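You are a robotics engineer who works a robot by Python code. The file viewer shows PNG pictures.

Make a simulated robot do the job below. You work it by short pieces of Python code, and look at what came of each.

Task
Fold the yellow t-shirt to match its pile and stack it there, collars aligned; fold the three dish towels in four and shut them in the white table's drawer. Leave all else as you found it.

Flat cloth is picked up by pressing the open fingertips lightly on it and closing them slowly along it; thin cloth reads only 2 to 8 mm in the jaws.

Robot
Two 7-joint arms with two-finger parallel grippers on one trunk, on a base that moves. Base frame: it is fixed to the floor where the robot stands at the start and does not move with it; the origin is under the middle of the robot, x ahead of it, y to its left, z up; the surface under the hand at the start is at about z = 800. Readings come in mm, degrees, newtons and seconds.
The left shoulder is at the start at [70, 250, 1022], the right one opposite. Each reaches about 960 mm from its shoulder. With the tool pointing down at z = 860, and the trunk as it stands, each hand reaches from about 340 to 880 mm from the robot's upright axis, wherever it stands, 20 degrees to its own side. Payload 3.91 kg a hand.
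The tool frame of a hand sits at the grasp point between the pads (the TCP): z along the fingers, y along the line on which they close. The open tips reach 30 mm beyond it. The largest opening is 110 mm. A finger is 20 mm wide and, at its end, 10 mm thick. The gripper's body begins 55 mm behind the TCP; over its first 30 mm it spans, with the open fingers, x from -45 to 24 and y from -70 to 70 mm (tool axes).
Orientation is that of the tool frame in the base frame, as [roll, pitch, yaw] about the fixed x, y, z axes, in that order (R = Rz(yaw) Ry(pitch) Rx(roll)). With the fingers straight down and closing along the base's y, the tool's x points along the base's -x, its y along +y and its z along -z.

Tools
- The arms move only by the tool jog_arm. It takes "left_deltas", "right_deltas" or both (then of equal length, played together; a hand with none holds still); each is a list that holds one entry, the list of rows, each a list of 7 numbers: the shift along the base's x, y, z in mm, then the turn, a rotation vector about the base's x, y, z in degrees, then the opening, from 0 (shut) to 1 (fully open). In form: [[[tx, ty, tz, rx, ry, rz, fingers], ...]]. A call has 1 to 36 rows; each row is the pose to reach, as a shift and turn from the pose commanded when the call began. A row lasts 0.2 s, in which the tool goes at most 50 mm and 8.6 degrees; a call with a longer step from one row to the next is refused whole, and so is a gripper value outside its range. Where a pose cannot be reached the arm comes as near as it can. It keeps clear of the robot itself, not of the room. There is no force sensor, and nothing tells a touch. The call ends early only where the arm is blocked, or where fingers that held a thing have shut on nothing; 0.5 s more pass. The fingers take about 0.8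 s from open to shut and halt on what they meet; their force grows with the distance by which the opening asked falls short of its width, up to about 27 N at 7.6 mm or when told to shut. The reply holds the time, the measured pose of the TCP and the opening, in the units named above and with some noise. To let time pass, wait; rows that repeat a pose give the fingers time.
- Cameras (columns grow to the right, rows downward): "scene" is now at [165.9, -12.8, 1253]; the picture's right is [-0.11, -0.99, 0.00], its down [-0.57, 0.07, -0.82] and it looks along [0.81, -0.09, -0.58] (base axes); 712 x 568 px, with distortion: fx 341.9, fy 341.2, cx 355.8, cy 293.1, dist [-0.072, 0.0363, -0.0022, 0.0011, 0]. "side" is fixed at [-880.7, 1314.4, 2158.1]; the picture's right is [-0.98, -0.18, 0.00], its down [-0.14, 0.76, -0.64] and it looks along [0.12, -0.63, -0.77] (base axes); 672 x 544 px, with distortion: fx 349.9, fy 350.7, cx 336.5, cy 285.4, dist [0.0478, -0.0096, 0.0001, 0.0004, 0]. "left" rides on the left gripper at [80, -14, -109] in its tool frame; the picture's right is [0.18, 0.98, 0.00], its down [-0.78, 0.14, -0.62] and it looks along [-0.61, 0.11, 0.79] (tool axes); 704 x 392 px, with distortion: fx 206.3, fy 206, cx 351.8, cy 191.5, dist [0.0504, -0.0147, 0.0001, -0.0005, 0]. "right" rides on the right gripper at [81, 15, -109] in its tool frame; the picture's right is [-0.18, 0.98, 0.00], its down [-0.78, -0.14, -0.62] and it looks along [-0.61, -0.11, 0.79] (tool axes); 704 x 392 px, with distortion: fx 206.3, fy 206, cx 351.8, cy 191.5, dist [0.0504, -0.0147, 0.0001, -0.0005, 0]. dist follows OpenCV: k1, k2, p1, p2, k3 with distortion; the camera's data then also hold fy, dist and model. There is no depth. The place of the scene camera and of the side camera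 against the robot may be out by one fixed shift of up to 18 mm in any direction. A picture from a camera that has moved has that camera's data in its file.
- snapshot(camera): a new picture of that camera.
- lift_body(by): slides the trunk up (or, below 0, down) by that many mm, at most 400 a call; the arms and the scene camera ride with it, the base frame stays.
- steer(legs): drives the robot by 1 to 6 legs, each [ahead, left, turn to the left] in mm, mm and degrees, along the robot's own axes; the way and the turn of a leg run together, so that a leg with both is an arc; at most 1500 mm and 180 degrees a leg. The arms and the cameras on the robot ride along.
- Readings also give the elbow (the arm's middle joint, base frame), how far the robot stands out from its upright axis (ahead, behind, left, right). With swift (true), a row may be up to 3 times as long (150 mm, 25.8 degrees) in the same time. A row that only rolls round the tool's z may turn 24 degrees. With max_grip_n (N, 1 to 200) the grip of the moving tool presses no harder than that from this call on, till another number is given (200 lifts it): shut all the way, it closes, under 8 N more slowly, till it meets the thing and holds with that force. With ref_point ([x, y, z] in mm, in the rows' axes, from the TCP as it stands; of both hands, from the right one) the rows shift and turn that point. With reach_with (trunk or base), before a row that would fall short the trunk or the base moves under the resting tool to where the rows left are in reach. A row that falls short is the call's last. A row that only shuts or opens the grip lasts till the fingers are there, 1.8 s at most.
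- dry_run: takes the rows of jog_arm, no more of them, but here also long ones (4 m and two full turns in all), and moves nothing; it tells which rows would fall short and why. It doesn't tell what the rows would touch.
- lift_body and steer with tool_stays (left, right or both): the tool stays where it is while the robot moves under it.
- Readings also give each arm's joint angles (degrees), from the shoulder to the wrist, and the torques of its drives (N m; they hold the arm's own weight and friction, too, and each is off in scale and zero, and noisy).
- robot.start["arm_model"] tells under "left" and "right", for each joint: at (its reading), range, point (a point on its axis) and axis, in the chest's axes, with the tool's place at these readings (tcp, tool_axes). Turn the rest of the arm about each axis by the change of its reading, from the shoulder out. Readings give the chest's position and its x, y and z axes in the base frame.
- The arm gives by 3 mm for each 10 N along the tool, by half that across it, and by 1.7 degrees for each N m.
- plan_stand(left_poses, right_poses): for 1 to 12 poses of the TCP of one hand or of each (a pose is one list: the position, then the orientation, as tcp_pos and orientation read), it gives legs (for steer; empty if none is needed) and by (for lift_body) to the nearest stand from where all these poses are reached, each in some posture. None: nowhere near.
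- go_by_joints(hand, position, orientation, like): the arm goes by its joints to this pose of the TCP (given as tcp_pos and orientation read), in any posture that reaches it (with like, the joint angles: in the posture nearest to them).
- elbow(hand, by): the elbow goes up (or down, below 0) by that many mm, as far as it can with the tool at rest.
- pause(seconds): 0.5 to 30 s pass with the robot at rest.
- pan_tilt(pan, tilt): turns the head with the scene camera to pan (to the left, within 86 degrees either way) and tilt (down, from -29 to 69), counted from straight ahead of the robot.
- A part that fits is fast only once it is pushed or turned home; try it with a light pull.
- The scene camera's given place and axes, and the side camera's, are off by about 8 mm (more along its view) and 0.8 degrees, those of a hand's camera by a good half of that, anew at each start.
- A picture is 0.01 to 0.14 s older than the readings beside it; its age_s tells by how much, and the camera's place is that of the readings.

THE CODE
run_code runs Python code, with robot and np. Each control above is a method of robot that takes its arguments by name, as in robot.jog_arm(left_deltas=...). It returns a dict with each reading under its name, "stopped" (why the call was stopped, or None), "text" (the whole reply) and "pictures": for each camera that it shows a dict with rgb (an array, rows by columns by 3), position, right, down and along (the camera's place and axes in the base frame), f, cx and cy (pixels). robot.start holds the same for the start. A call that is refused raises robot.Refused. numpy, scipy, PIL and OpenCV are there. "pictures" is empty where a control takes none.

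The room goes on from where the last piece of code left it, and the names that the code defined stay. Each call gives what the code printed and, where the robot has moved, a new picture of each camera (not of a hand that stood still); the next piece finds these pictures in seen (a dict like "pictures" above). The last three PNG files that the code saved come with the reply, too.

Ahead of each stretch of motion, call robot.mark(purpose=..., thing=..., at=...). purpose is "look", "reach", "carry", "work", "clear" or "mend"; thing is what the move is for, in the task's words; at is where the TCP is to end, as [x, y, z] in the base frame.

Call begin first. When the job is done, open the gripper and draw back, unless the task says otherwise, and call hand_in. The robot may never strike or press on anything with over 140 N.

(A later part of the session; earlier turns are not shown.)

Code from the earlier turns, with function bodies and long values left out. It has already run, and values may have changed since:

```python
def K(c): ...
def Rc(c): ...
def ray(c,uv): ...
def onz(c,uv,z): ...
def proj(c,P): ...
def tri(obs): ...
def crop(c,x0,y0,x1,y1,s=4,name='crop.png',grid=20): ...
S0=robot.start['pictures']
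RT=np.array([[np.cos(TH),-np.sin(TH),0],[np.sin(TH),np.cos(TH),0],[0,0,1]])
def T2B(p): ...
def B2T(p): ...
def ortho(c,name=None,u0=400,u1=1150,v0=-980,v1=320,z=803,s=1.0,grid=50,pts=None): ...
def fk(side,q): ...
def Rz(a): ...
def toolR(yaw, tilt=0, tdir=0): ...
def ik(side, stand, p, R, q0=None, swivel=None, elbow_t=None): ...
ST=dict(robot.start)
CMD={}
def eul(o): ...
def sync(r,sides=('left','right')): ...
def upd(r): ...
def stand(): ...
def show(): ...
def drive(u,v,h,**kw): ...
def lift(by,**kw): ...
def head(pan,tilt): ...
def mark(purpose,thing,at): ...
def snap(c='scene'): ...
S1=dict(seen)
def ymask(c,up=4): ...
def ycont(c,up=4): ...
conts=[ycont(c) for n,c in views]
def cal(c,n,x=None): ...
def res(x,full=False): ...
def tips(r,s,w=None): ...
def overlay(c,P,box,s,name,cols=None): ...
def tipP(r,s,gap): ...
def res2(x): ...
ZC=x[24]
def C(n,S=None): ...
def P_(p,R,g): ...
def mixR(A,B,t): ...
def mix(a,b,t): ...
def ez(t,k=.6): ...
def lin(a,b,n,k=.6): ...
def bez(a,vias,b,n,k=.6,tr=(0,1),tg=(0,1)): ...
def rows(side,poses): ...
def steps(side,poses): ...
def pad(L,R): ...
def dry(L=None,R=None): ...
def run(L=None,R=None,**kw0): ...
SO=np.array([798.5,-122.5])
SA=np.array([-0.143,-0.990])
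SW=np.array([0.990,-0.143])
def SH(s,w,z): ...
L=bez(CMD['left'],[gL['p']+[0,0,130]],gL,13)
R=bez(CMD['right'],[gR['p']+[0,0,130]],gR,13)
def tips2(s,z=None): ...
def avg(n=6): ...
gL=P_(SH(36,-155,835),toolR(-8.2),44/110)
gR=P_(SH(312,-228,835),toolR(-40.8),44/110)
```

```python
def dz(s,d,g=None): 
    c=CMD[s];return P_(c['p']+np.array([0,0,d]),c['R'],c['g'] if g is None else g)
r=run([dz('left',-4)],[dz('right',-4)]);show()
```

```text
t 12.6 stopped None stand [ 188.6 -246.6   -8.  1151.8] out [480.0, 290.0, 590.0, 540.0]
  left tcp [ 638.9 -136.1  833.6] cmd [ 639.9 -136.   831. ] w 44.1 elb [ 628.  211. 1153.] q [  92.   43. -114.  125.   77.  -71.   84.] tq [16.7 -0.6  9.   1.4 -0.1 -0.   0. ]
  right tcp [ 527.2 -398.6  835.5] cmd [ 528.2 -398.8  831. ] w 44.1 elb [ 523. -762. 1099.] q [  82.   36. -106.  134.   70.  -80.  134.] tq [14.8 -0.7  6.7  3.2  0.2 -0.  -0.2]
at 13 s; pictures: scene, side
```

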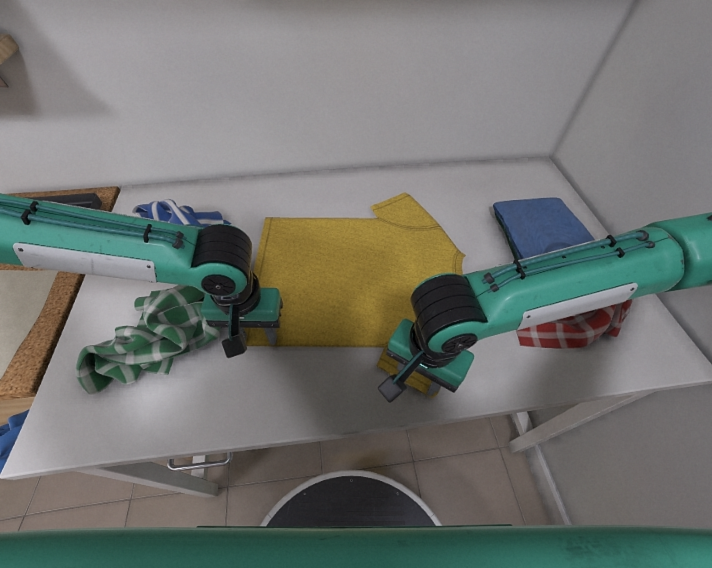

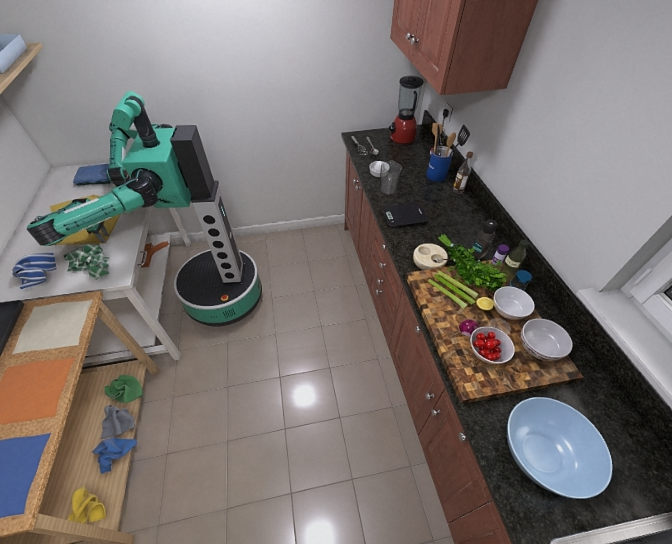

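```python
cL=P_(SH(36+19,-155,831.5),toolR(-8.2),0);cR=P_(SH(312,-228,832.5),toolR(-40.8),0)
L=lin(CMD['left'],cL,8,0)+[cL];R=lin(CMD['right'],cR,8,0)+[cR]
r=run(L,R);show()
crop(snap('left'),250,90,450,230,4,'a.png');crop(snap('right'),250,90,450,230,4,'b.png')
```

```text
t 14.6 stopped None stand [ 188.6 -246.5   -8.  1151.4] out [480.0, 290.0, 580.0, 540.0]
  left tcp [ 636.2 -154.2  833.8] cmd [ 637.2 -154.8  831.5] w 5.5 elb [ 638.  194. 1150.] q [  91.   40. -114.  125.   77.  -71.   86.] tq [17.9 -1.2 10.3  1.2 -0.1  0.   0.1]
  right tcp [ 527.8 -398.3  835.6] cmd [ 528.2 -398.8  832.5] w 5.9 elb [ 524. -761. 1099.] q [  82.   36. -106.  134.   70.  -80.  134.] tq [14.4 -0.8  6.4  3.3  0.  -0.4 -0.1]
at 15 s; pictures: scene, right, left, side, a.png, b.png
```

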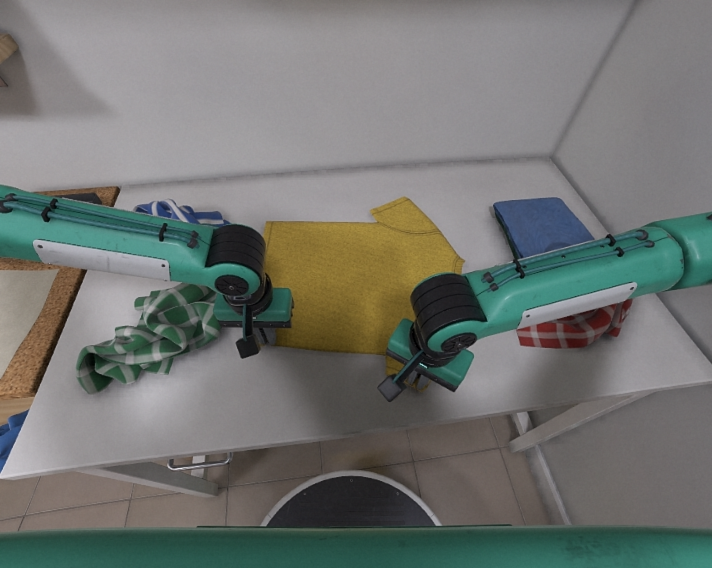

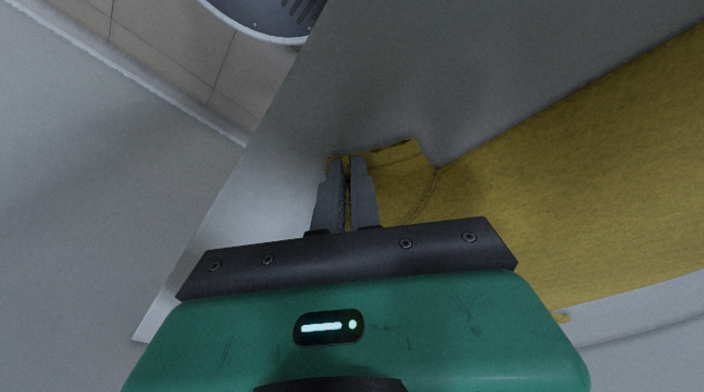

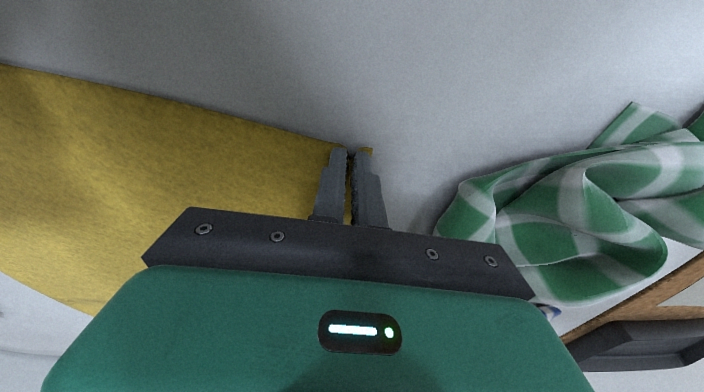

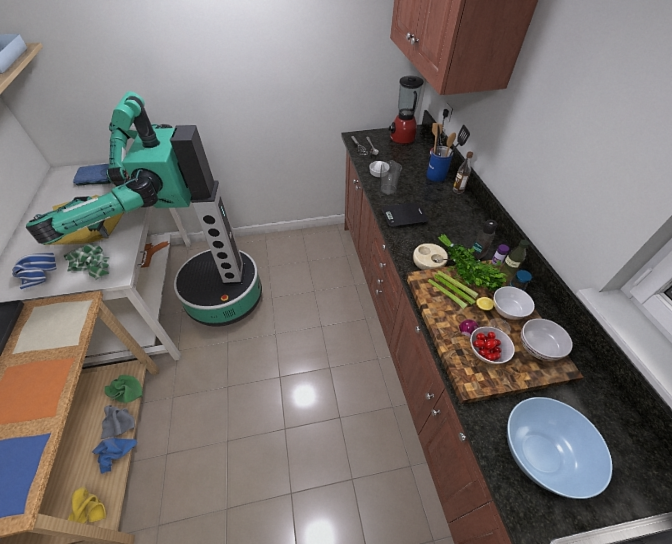

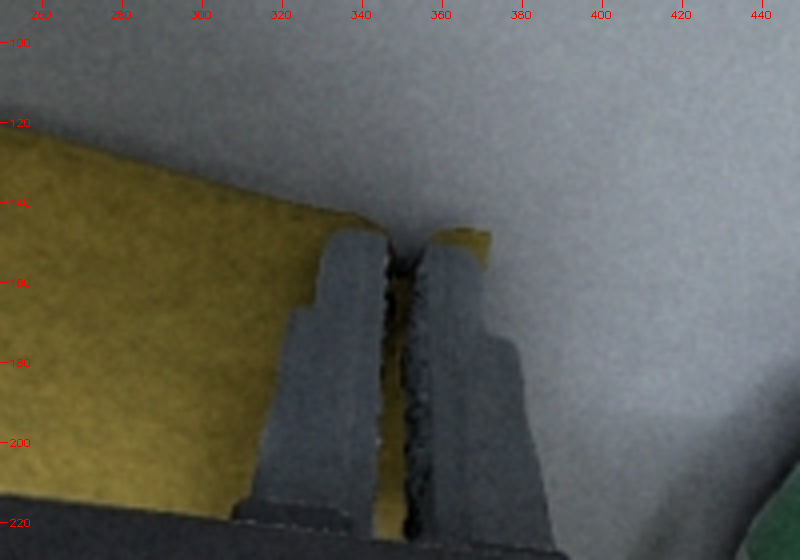

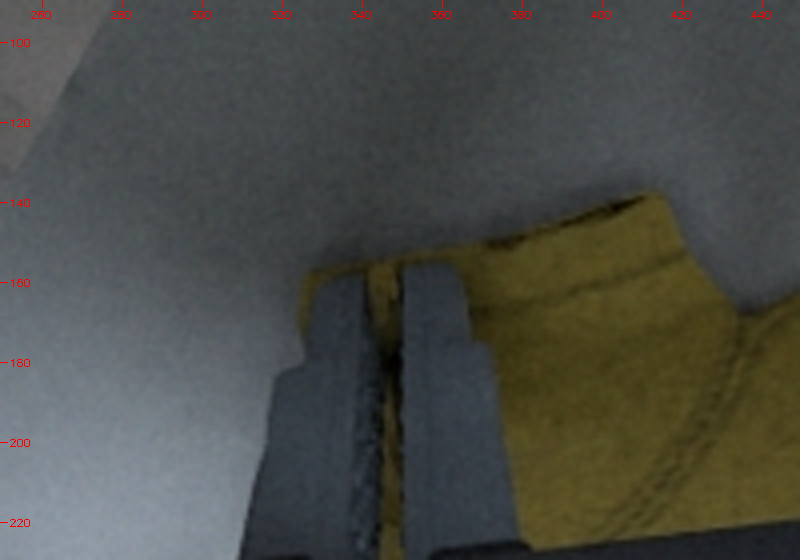

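```python
def T2S(p): p=np.atleast_2d(p)[:,:2]-SO;return np.c_[p@SA,p@SW]
def cmp_outline(c,name,refs=(),**kw):
    pts=np.vstack(refs) if len(refs) else None
    ortho(c,name,z=ZC-2,pts=pts,**kw)
ref0=B2T(onz(C('scene',S1),conts[0][::25],ZC-2))
cmp_outline(C('scene'),'a.png',[ref0],u0=450,u1=1050,v0=-700,v1=0,s=1.6)
```

```text
at 15 s; pictures: a.png
```

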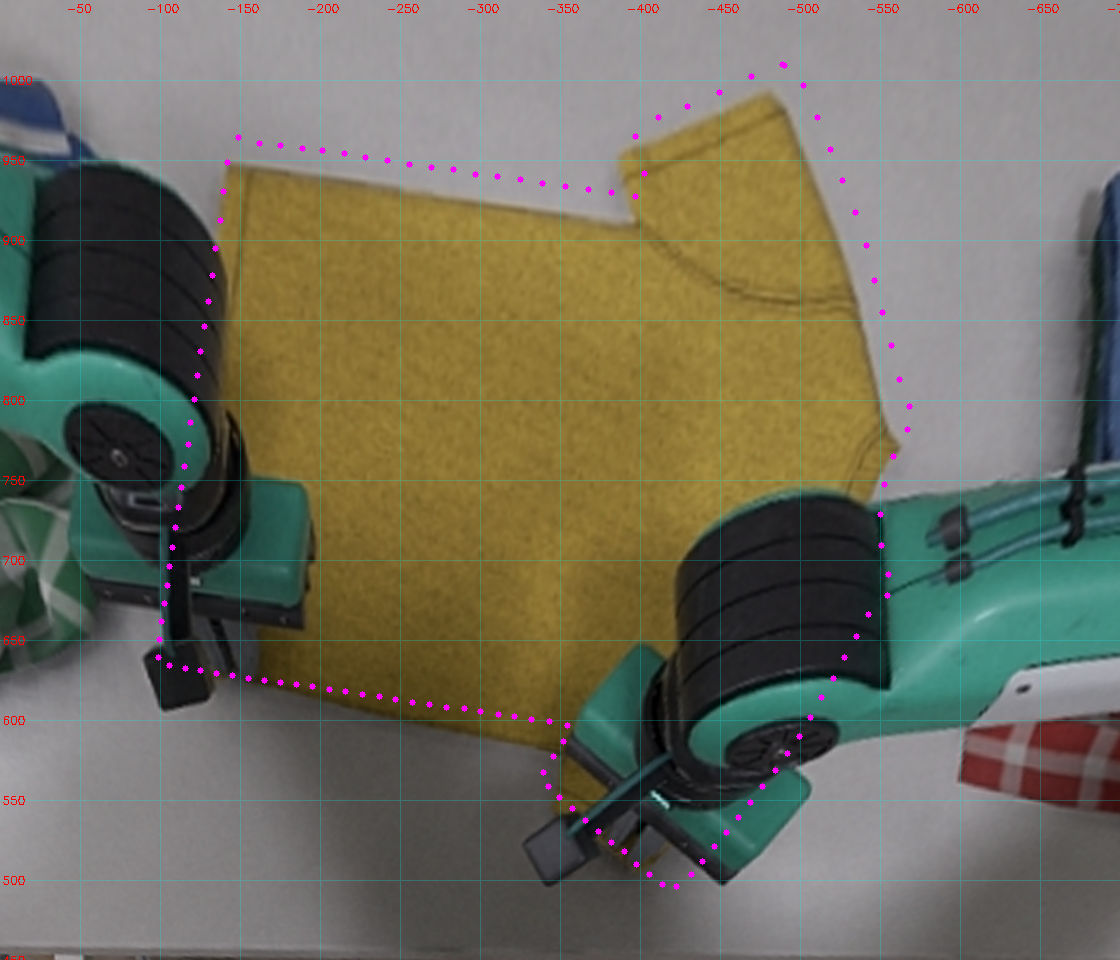

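```python
SO=np.array([798.5-16,-122.5+6])
def foldarc(a,b,h,n,k=.5,tr=(0.05,.9),skew=0):
    out=[]
    for i in range(n):
        t=ez((i+1)/n,k);th=np.pi*t
        f=(1-np.cos(th))/2
        p=a['p']+(b['p']-a['p'])*f;p[2]+=h*np.sin(th)
        out.append(P_(p,mixR(a['R'],b['R'],float(np.clip(((i+1)/n-tr[0])/(tr[1]-tr[0]),0,1))),a['g']))
    return out
def tipP_(tip,R,g): return P_(np.array(tip,float)-30*R[:,2],R,g)
Re=toolR(-8.2,42,180-8.2)
eL=tipP_(SH(55,-24,804+18),Re,0);eR=tipP_(SH(312,50,804+18),Re,0)
FL=foldarc(CMD['left'],eL,52,18);FR=foldarc(CMD['right'],eR,105,18)
mark('work','yellow t-shirt',eR['p'])
dry(FL,FR)
run(FL[:10],FR[:10]);show()
```

```text
left rows 18 maxstep [14.7  2.7]
right rows 18 maxstep [30.6  3.4]
every row is in reach
t 17.7 stopped None stand [ 188.6 -246.6   -8.  1148.9] out [670.0, 290.0, 540.0, 510.0]
  left tcp [ 718.  -164.2  890.3] cmd [ 718.4 -164.3  890.1] w 5.5 elb [ 658.  155. 1164.] q [  94.   34. -107.   98.  113.  -87.   59.] tq [23.2 -1.4 12.2 -0.6  0.1 -0.3  0. ]
  right tcp [ 697.9 -420.6  942.7] cmd [ 697.8 -421.   942.2] w 3.9 elb [ 548. -736. 1143.] q [ 89.  31. -94.  95. 113. -94.  78.] tq [21.1 -1.1 11.4  1.3  0.6 -0.4 -0.2]
at 18 s; pictures: scene, right, left, side
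```

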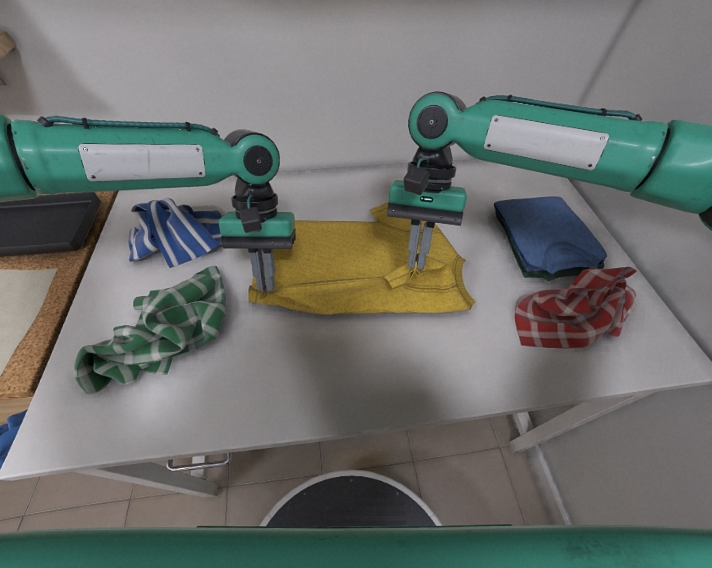

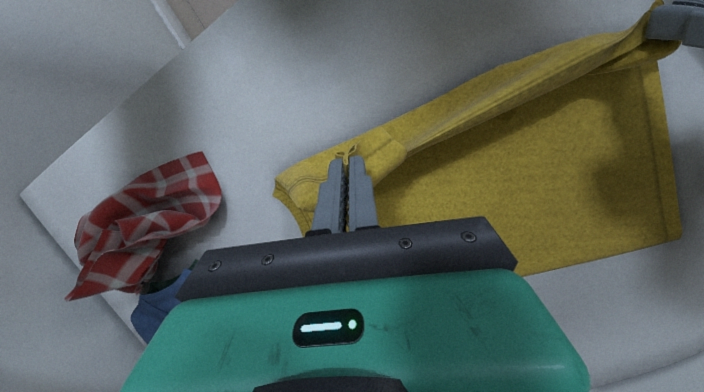

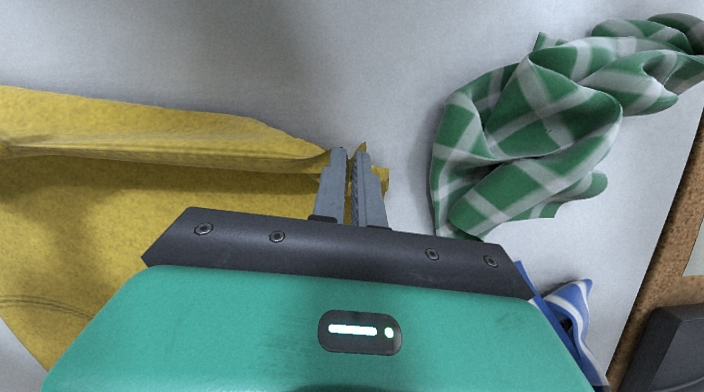

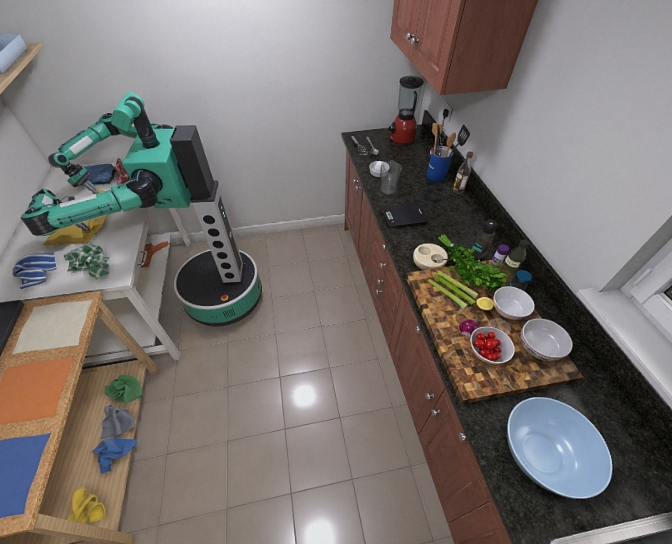

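```python
run(FL[10:],FR[10:]);show()
def shline(): 
    return np.array([SH(s,w,0) for s in range(0,451,25) for w in(-90,0,90)])
ortho(snapc:=cal(snap('scene'),'scene'),'a.png',u0=550,u1=1050,v0=-650,v1=-50,z=ZC,s=2,pts=shline())
crop(snapc,220,160,500,340,4,'b.png')
```

```text
t 20.8 stopped None stand [ 188.6 -246.5   -8.  1149.4] out [830.0, 290.0, 480.0, 380.0]
  left tcp [ 769.7 -170.7  845. ] cmd [ 770.7 -170.4  844.3] w 5.5 elb [ 679.   90. 1112.] q [  85.   24. -107.   72.  121. -100.   45.] tq [26.5  0.  11.3 -0.6  0.3 -0.6  0.1]
  right tcp [ 806.2 -435.6  845.1] cmd [ 807.3 -435.4  844.3] w 3.9 elb [ 602. -609. 1074.] q [  79.   11.  -96.   47.  113. -111.   39.] tq [24.1 -2.7  8.7  0.9  0.6 -0.7 -0.2]
at 21 s; pictures: scene, right, left, side, a.png, b.png
```

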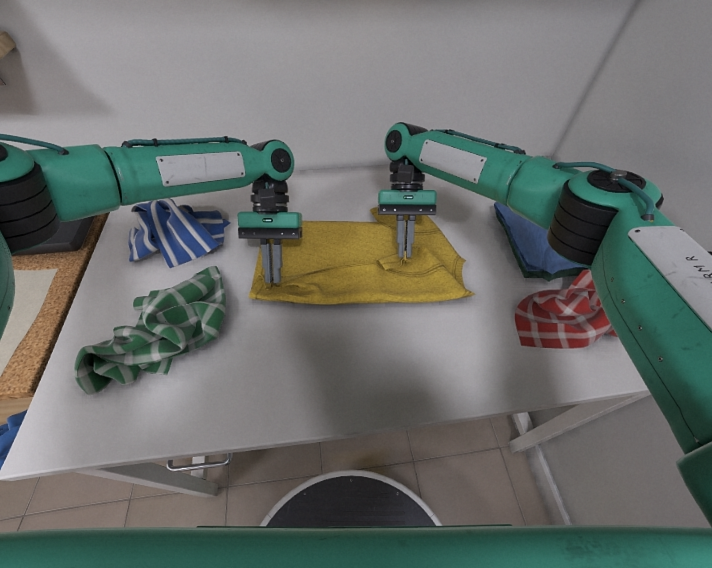

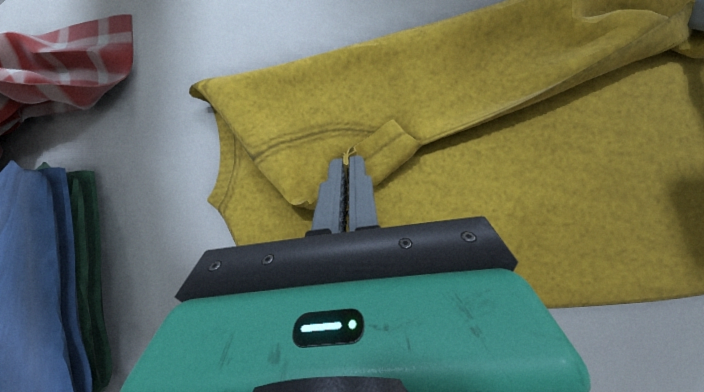

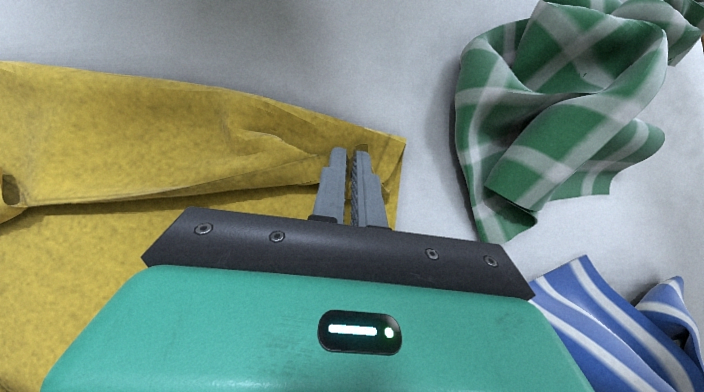

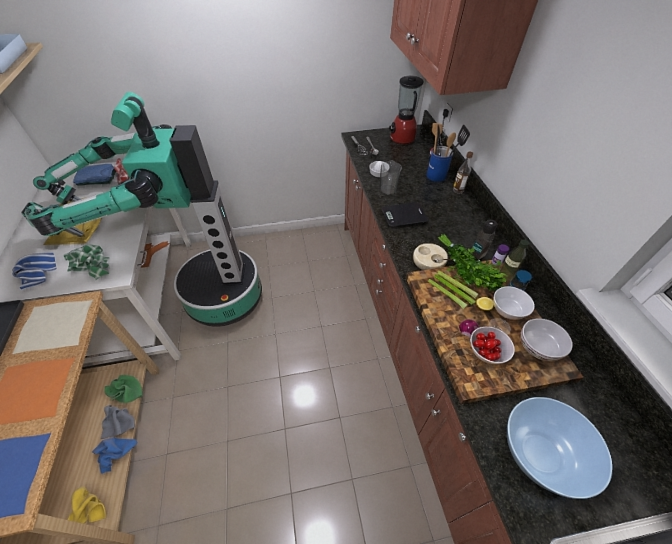

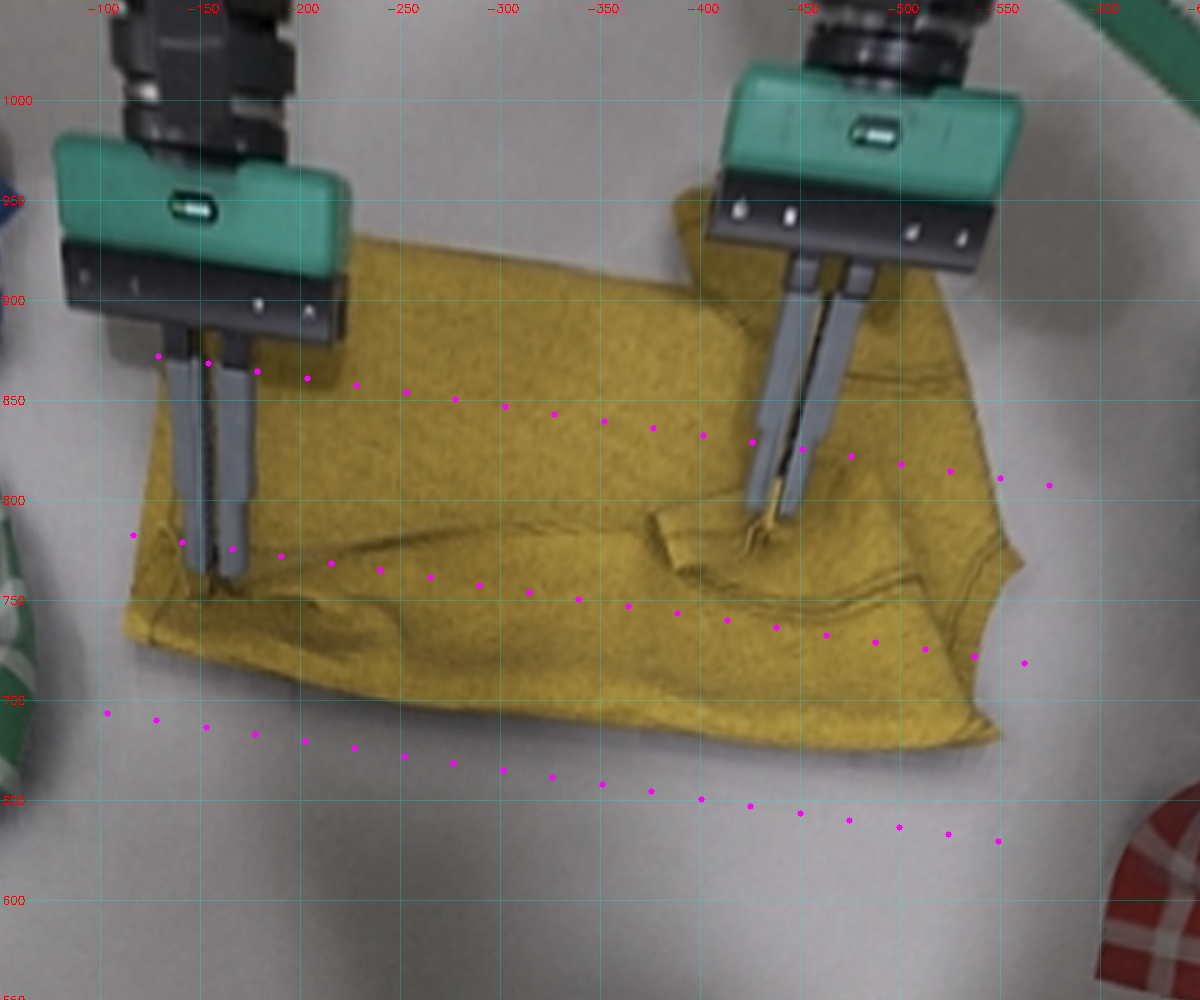

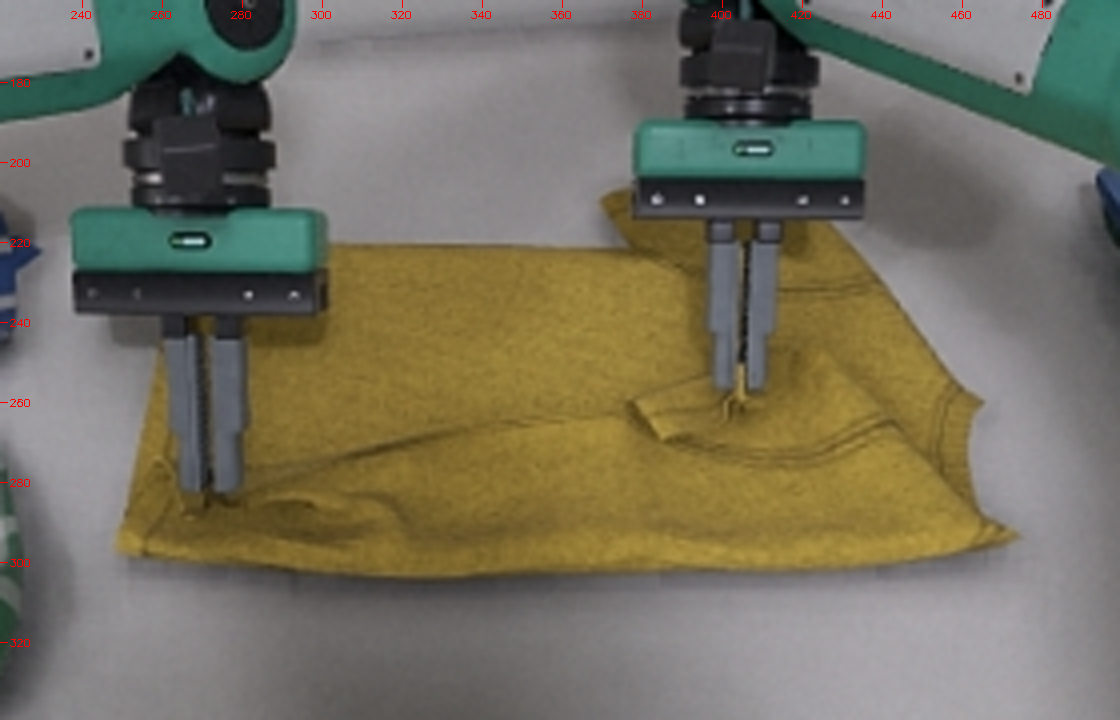

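```python
mark('work','yellow t-shirt',SH(312,-5,860))
eL=tipP_(SH(52,-58,804+32),toolR(-8.2,52,180-8.2),0);eR=tipP_(SH(312,-8,804+45),toolR(-8.2,52,180-8.2),0)
L=bez(CMD['left'],[SH(53,-35,885)],eL,8);R=bez(CMD['right'],[SH(312,25,930)],eR,8)
t=dry(L,R)
if 'every row' in t:
    run(L,R);show()
    ortho(snapc:=cal(snap('scene'),'scene'),'a.png',u0=550,u1=1050,v0=-650,v1=-50,z=ZC,s=2,pts=shline())
    crop(snapc,220,160,500,340,4,'b.png')
```

```text
left rows 8 maxstep [9.7 1.4]
right rows 8 maxstep [18.2  1.4]
every row is in reach
t 23.0 stopped None stand [ 188.6 -246.5   -8.  1150.8] out [800.0, 290.0, 480.0, 420.0]
  left tcp [ 740.3 -163.1  854.9] cmd [ 741.  -163.1  854.5] w 5.5 elb [ 677.   94. 1107.] q [  84.   25. -108.   73.  128. -106.   46.] tq [26.5  0.2 11.3 -0.1  0.3 -0.6  0.1]
  right tcp [ 752.4 -426.7  868.3] cmd [ 753.4 -427.6  867.5] w 3.9 elb [ 595. -639. 1094.] q [  82.   15. -103.   58.  127. -111.   46.] tq [23.9 -1.4 10.   0.7  0.6 -0.8 -0.2]
at 23 s; pictures: scene, right, left, side, a.png, b.png
```

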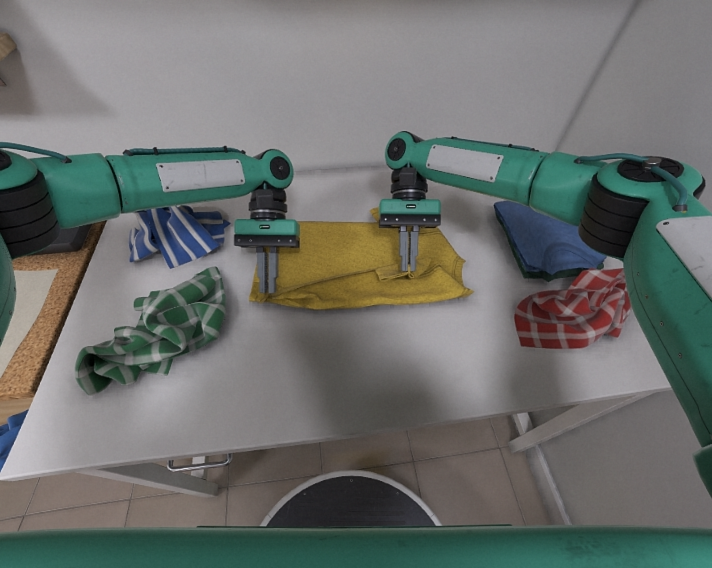

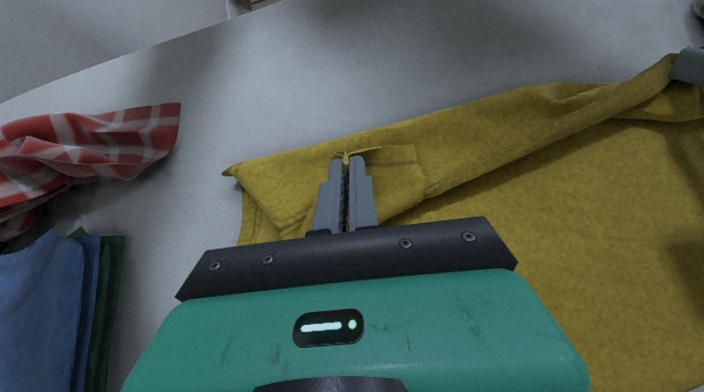

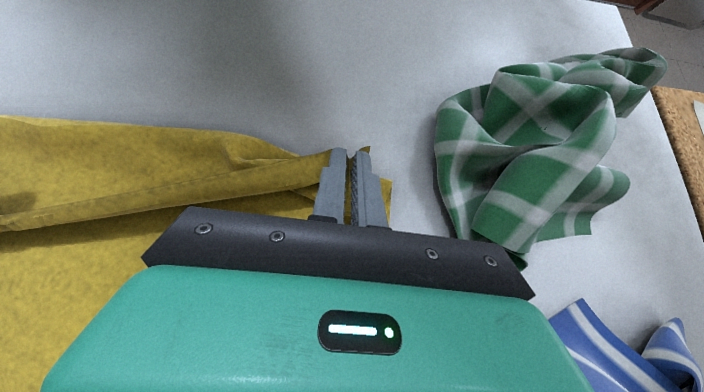

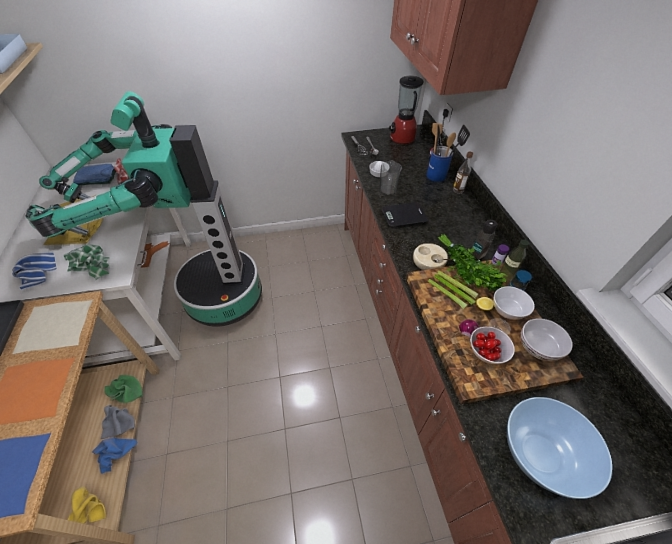

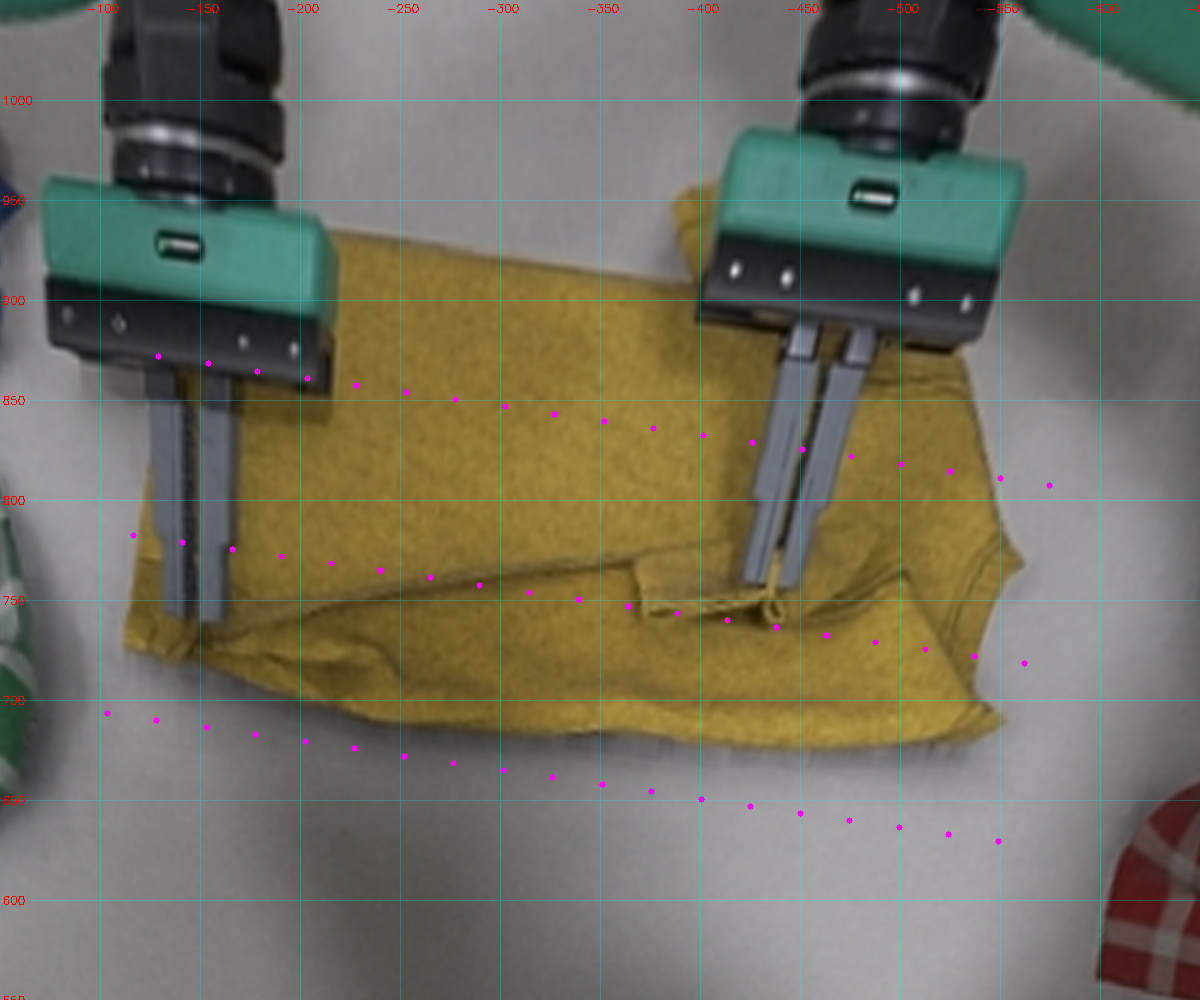

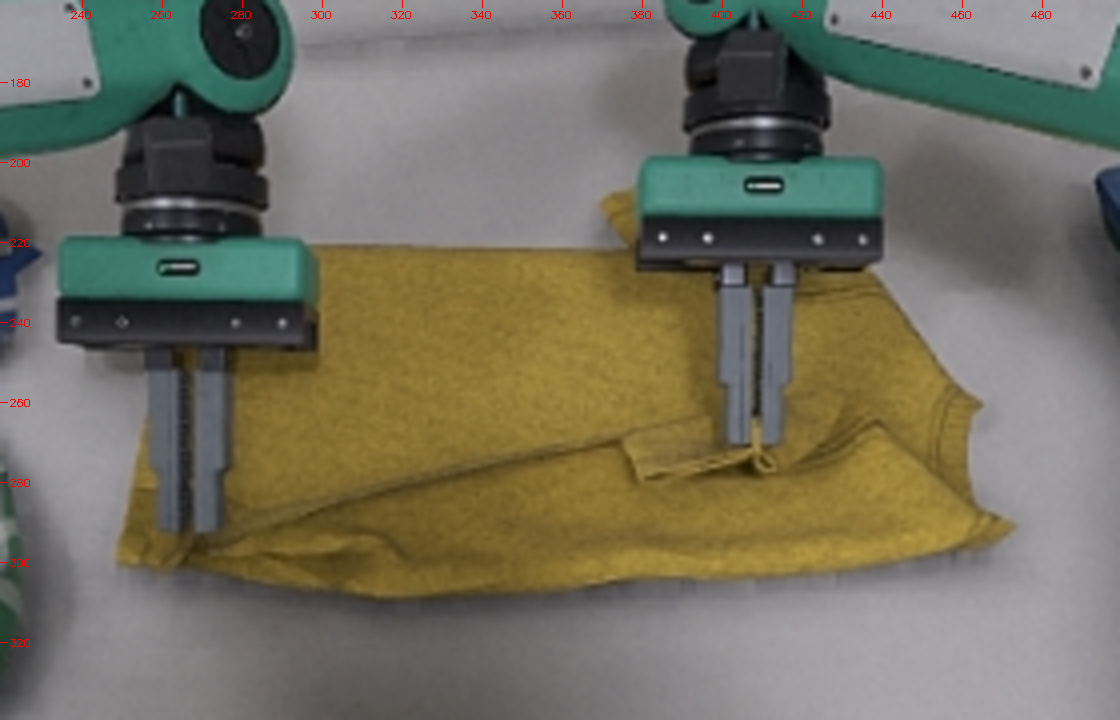

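```python
crop(seen['right'],200,60,704,260,2.5.__int__()+1,'a.png');crop(seen['left'],0,80,420,260,3,'b.png')
ortho(C('right'),'c.png',u0=550,u1=950,v0=-650,v1=-50,z=ZC+10,s=2,pts=shline())
P,e=tri([(C('scene'),(473.5,291)),(C('right'),(222,173.5))]);print(T2S(B2T(P)),P[2],e)
P,e=tri([(C('scene'),(464.5,260.5)),(C('right',S1),(374,102.5))]);print(T2S(B2T(P)),P[2],e)
```

```text
[[443.6 -36. ]] 819.5494410352906 [np.float64(1.8264015536582545), np.float64(3.96925083216734)]
[[454.2  78.5]] 776.0181147802076 [np.float64(0.9631572505874406), np.float64(1.130745617980918)]
at 23 s; pictures: a.png, b.png, c.png
```

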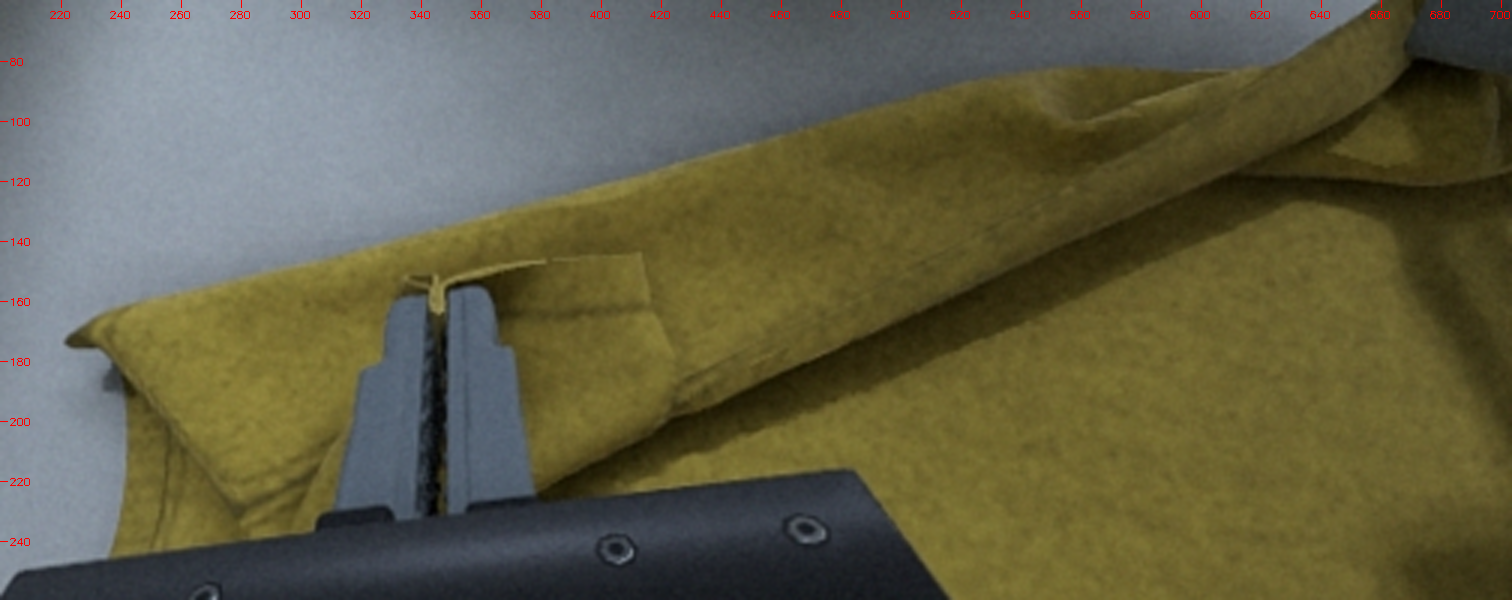

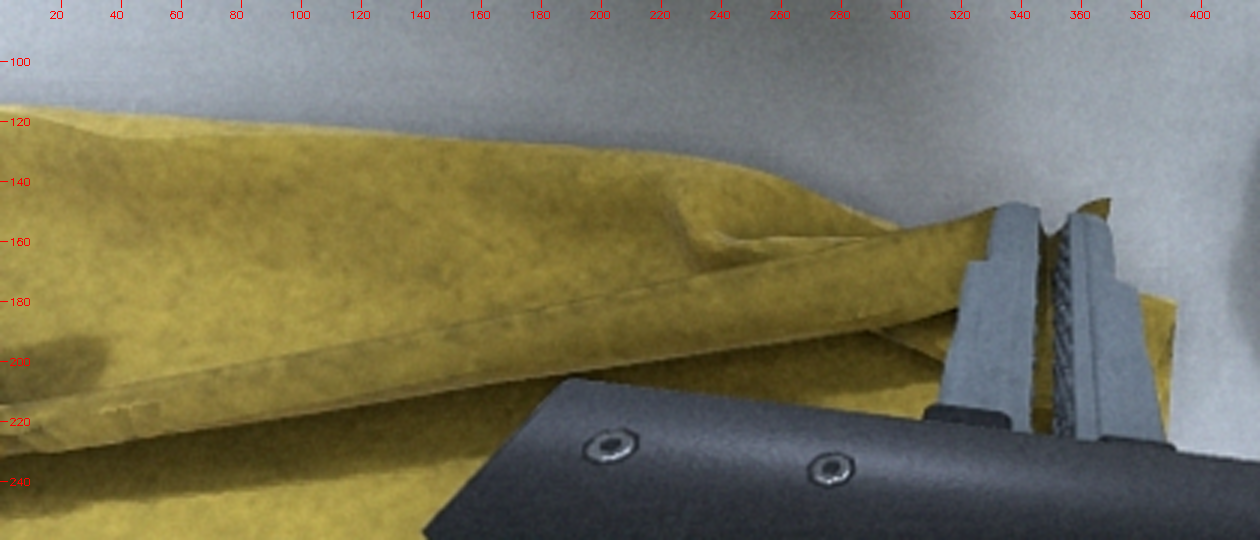

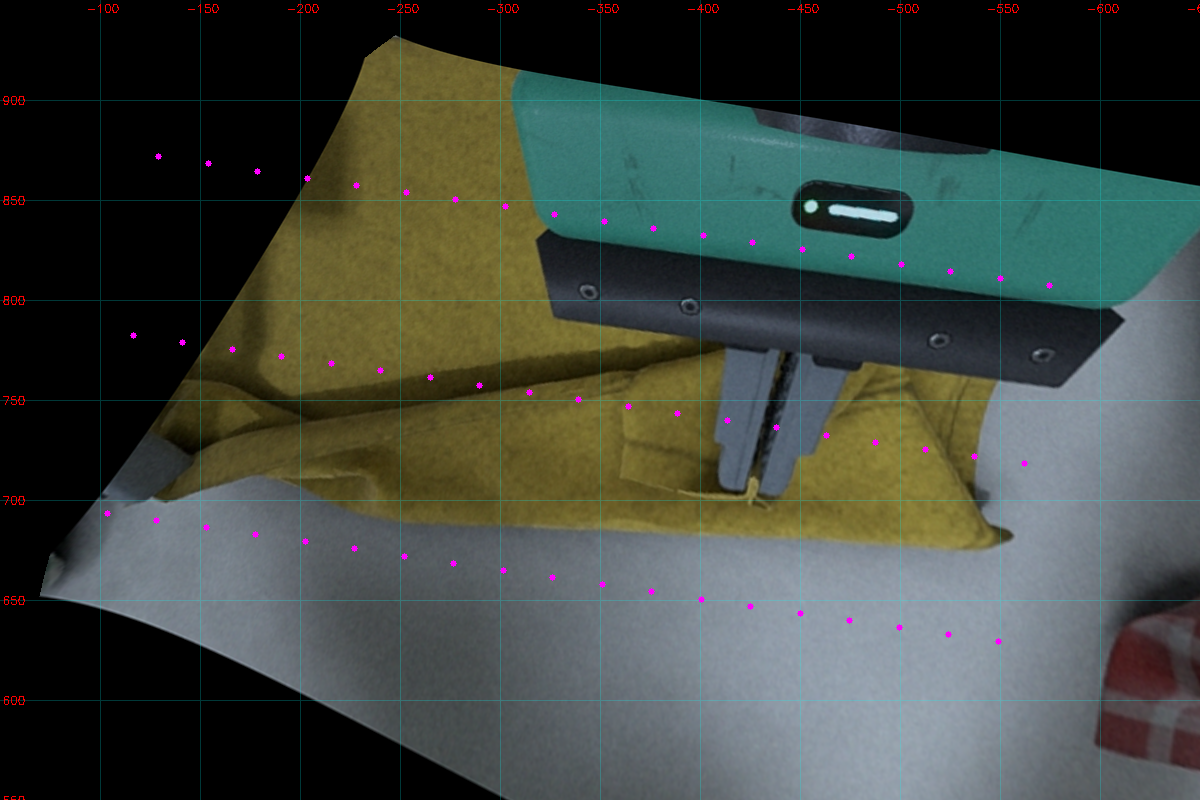

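```python
mark('mend','yellow t-shirt',SH(320,-30,865))
oL=tipP_(SH(52,-122,804+28),toolR(-8.2,10,180-8.2),0);oR=tipP_(SH(314,-192,804+42),toolR(-25,10,180-8.2),0)
L=bez(CMD['left'],[SH(52,-85,885)],oL,11);R=bez(CMD['right'],[SH(312,-90,945)],oR,11)
run(L,R);show()
ortho(snapc:=cal(snap('scene'),'scene'),'a.png',u0=500,u1=1000,v0=-650,v1=-50,z=ZC,s=2,pts=shline())
```

```text
t 25.7 stopped None stand [ 188.6 -246.5   -8.  1150.8] out [540.0, 290.0, 570.0, 540.0]
  left tcp [ 658.5 -151.6  861.9] cmd [ 659.4 -151.3  861.5] w 5.5 elb [ 639.  194. 1163.] q [  94.   40. -110.  117.   94.  -75.   74.] tq [20.2 -0.4 11.7  0.2  0.1 -0.4  0.1]
  right tcp [ 551.1 -400.2  876.7] cmd [ 552.7 -400.6  875.5] w 3.9 elb [ 532. -755. 1172.] q [  95.   34. -110.  127.   93.  -73.  108.] tq [16.5 -1.7 10.   2.3  0.5 -0.3 -0.2]
at 26 s; pictures: scene, right, left, side, a.png
```

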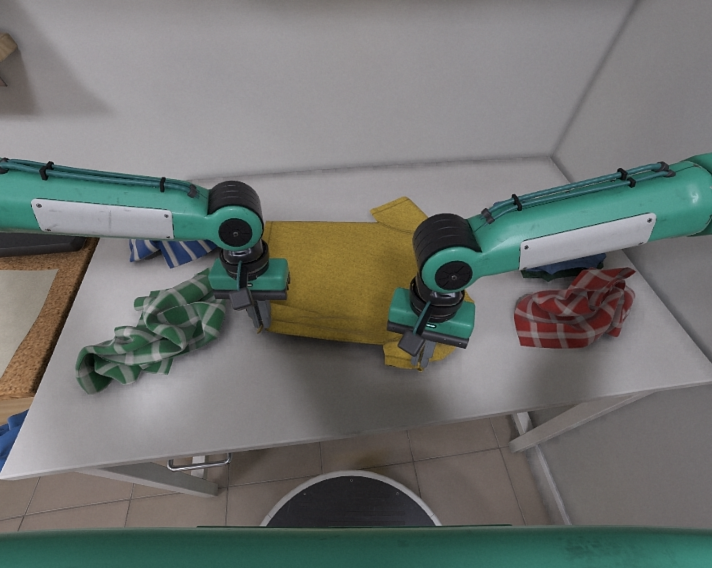

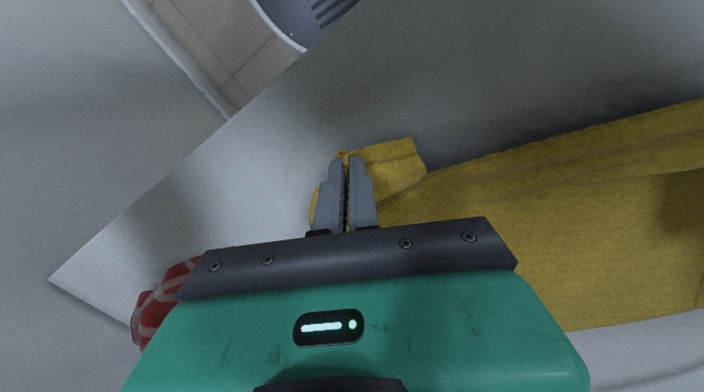

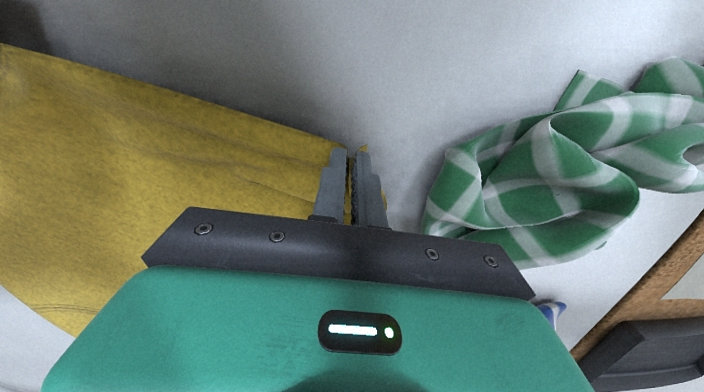

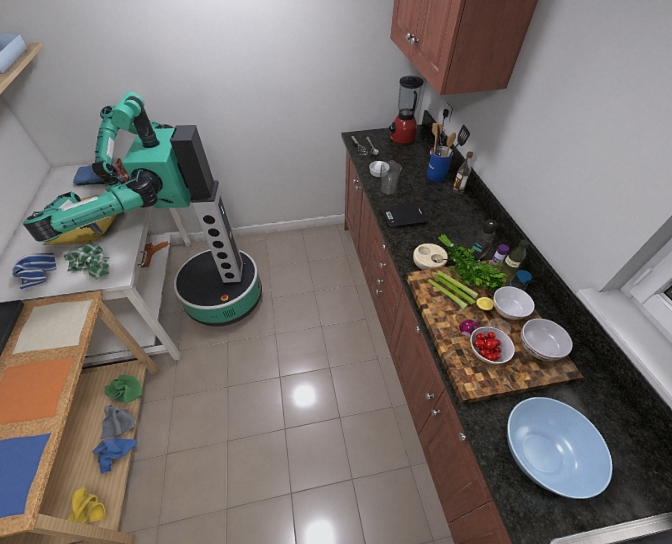

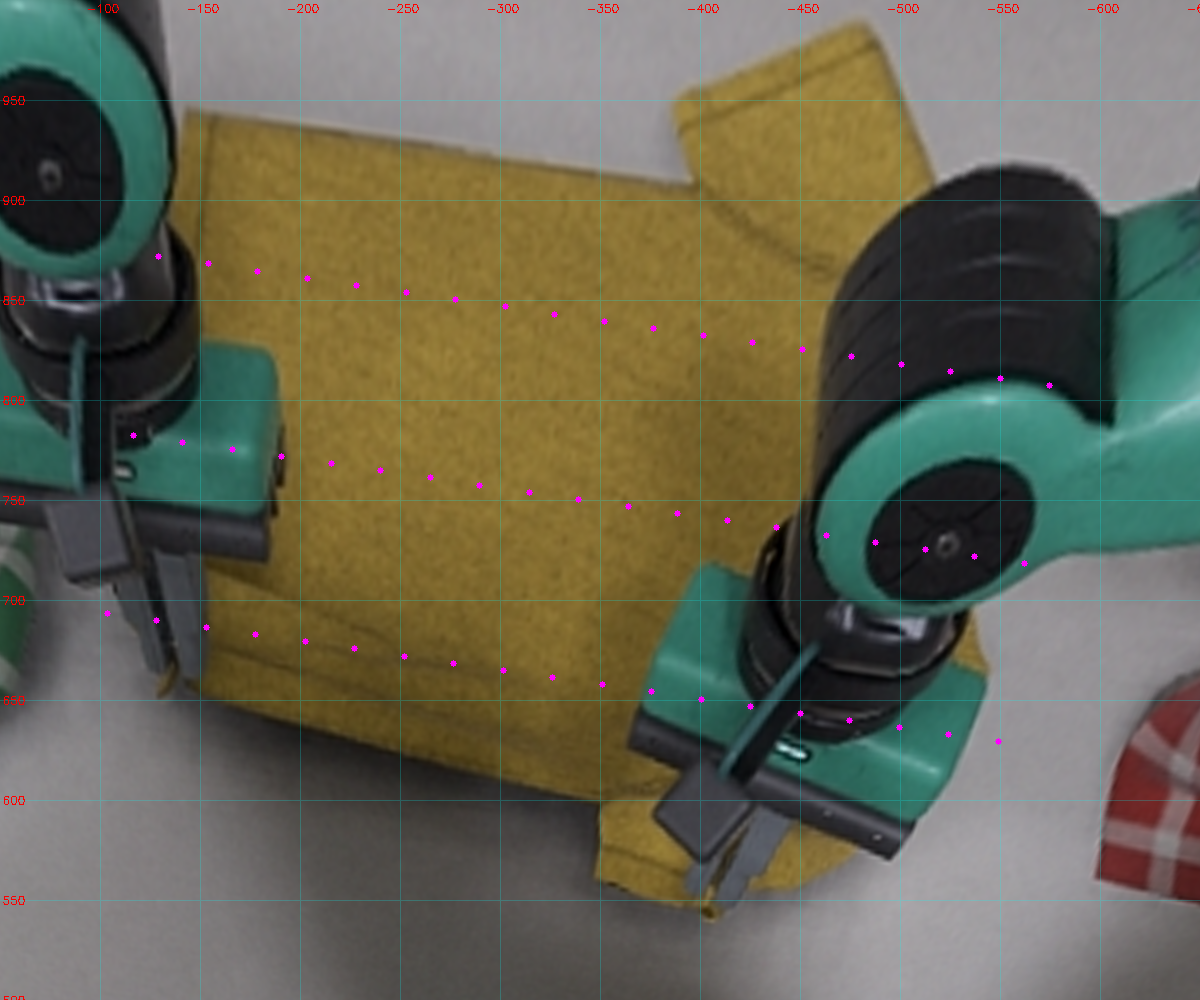

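```python
mark('work','yellow t-shirt',SH(322,-30,865))
Re=toolR(-8.2,55,180-8.2)
eL=tipP_(SH(56,-76,804+36),Re,0);eR=tipP_(SH(324,-50,804+55),Re,0)
L=bez(CMD['left'],[SH(54,-95,872)],eL,11,tr=(0,.7));R=bez(CMD['right'],[SH(320,-130,915)],eR,11,tr=(0,.7))
t=dry(L,R)
if 'every row' in t:
    run(L,R);show()
    ortho(snapc:=cal(snap('scene'),'scene'),'a.png',u0=550,u1=1000,v0=-650,v1=-50,z=ZC+5,s=2,pts=shline())
    crop(snapc,220,180,500,350,4,'b.png')
```

```text
left rows 11 maxstep [8.3 6.7]
right rows 11 maxstep [20.   7.1]
every row is in reach
t 28.3 stopped None stand [ 188.6 -246.5   -8.  1150.4] out [760.0, 290.0, 490.0, 460.0]
  left tcp [ 722.8 -164.3  857.5] cmd [ 723.6 -164.6  857.2] w 5.5 elb [ 676.   97. 1105.] q [  84.   25. -108.   75.  131. -106.   48.] tq [26.3  0.2 11.2  0.   0.3 -0.6  0.1]
  right tcp [ 710.2 -433.7  877.4] cmd [ 711.  -433.6  876.2] w 3.9 elb [ 582. -675. 1102.] q [  83.   21. -104.   69.  131. -109.   50.] tq [23.2 -1.3 10.7  1.1  0.7 -0.6 -0.1]
at 29 s; pictures: scene, right, left, side, a.png, b.png
```

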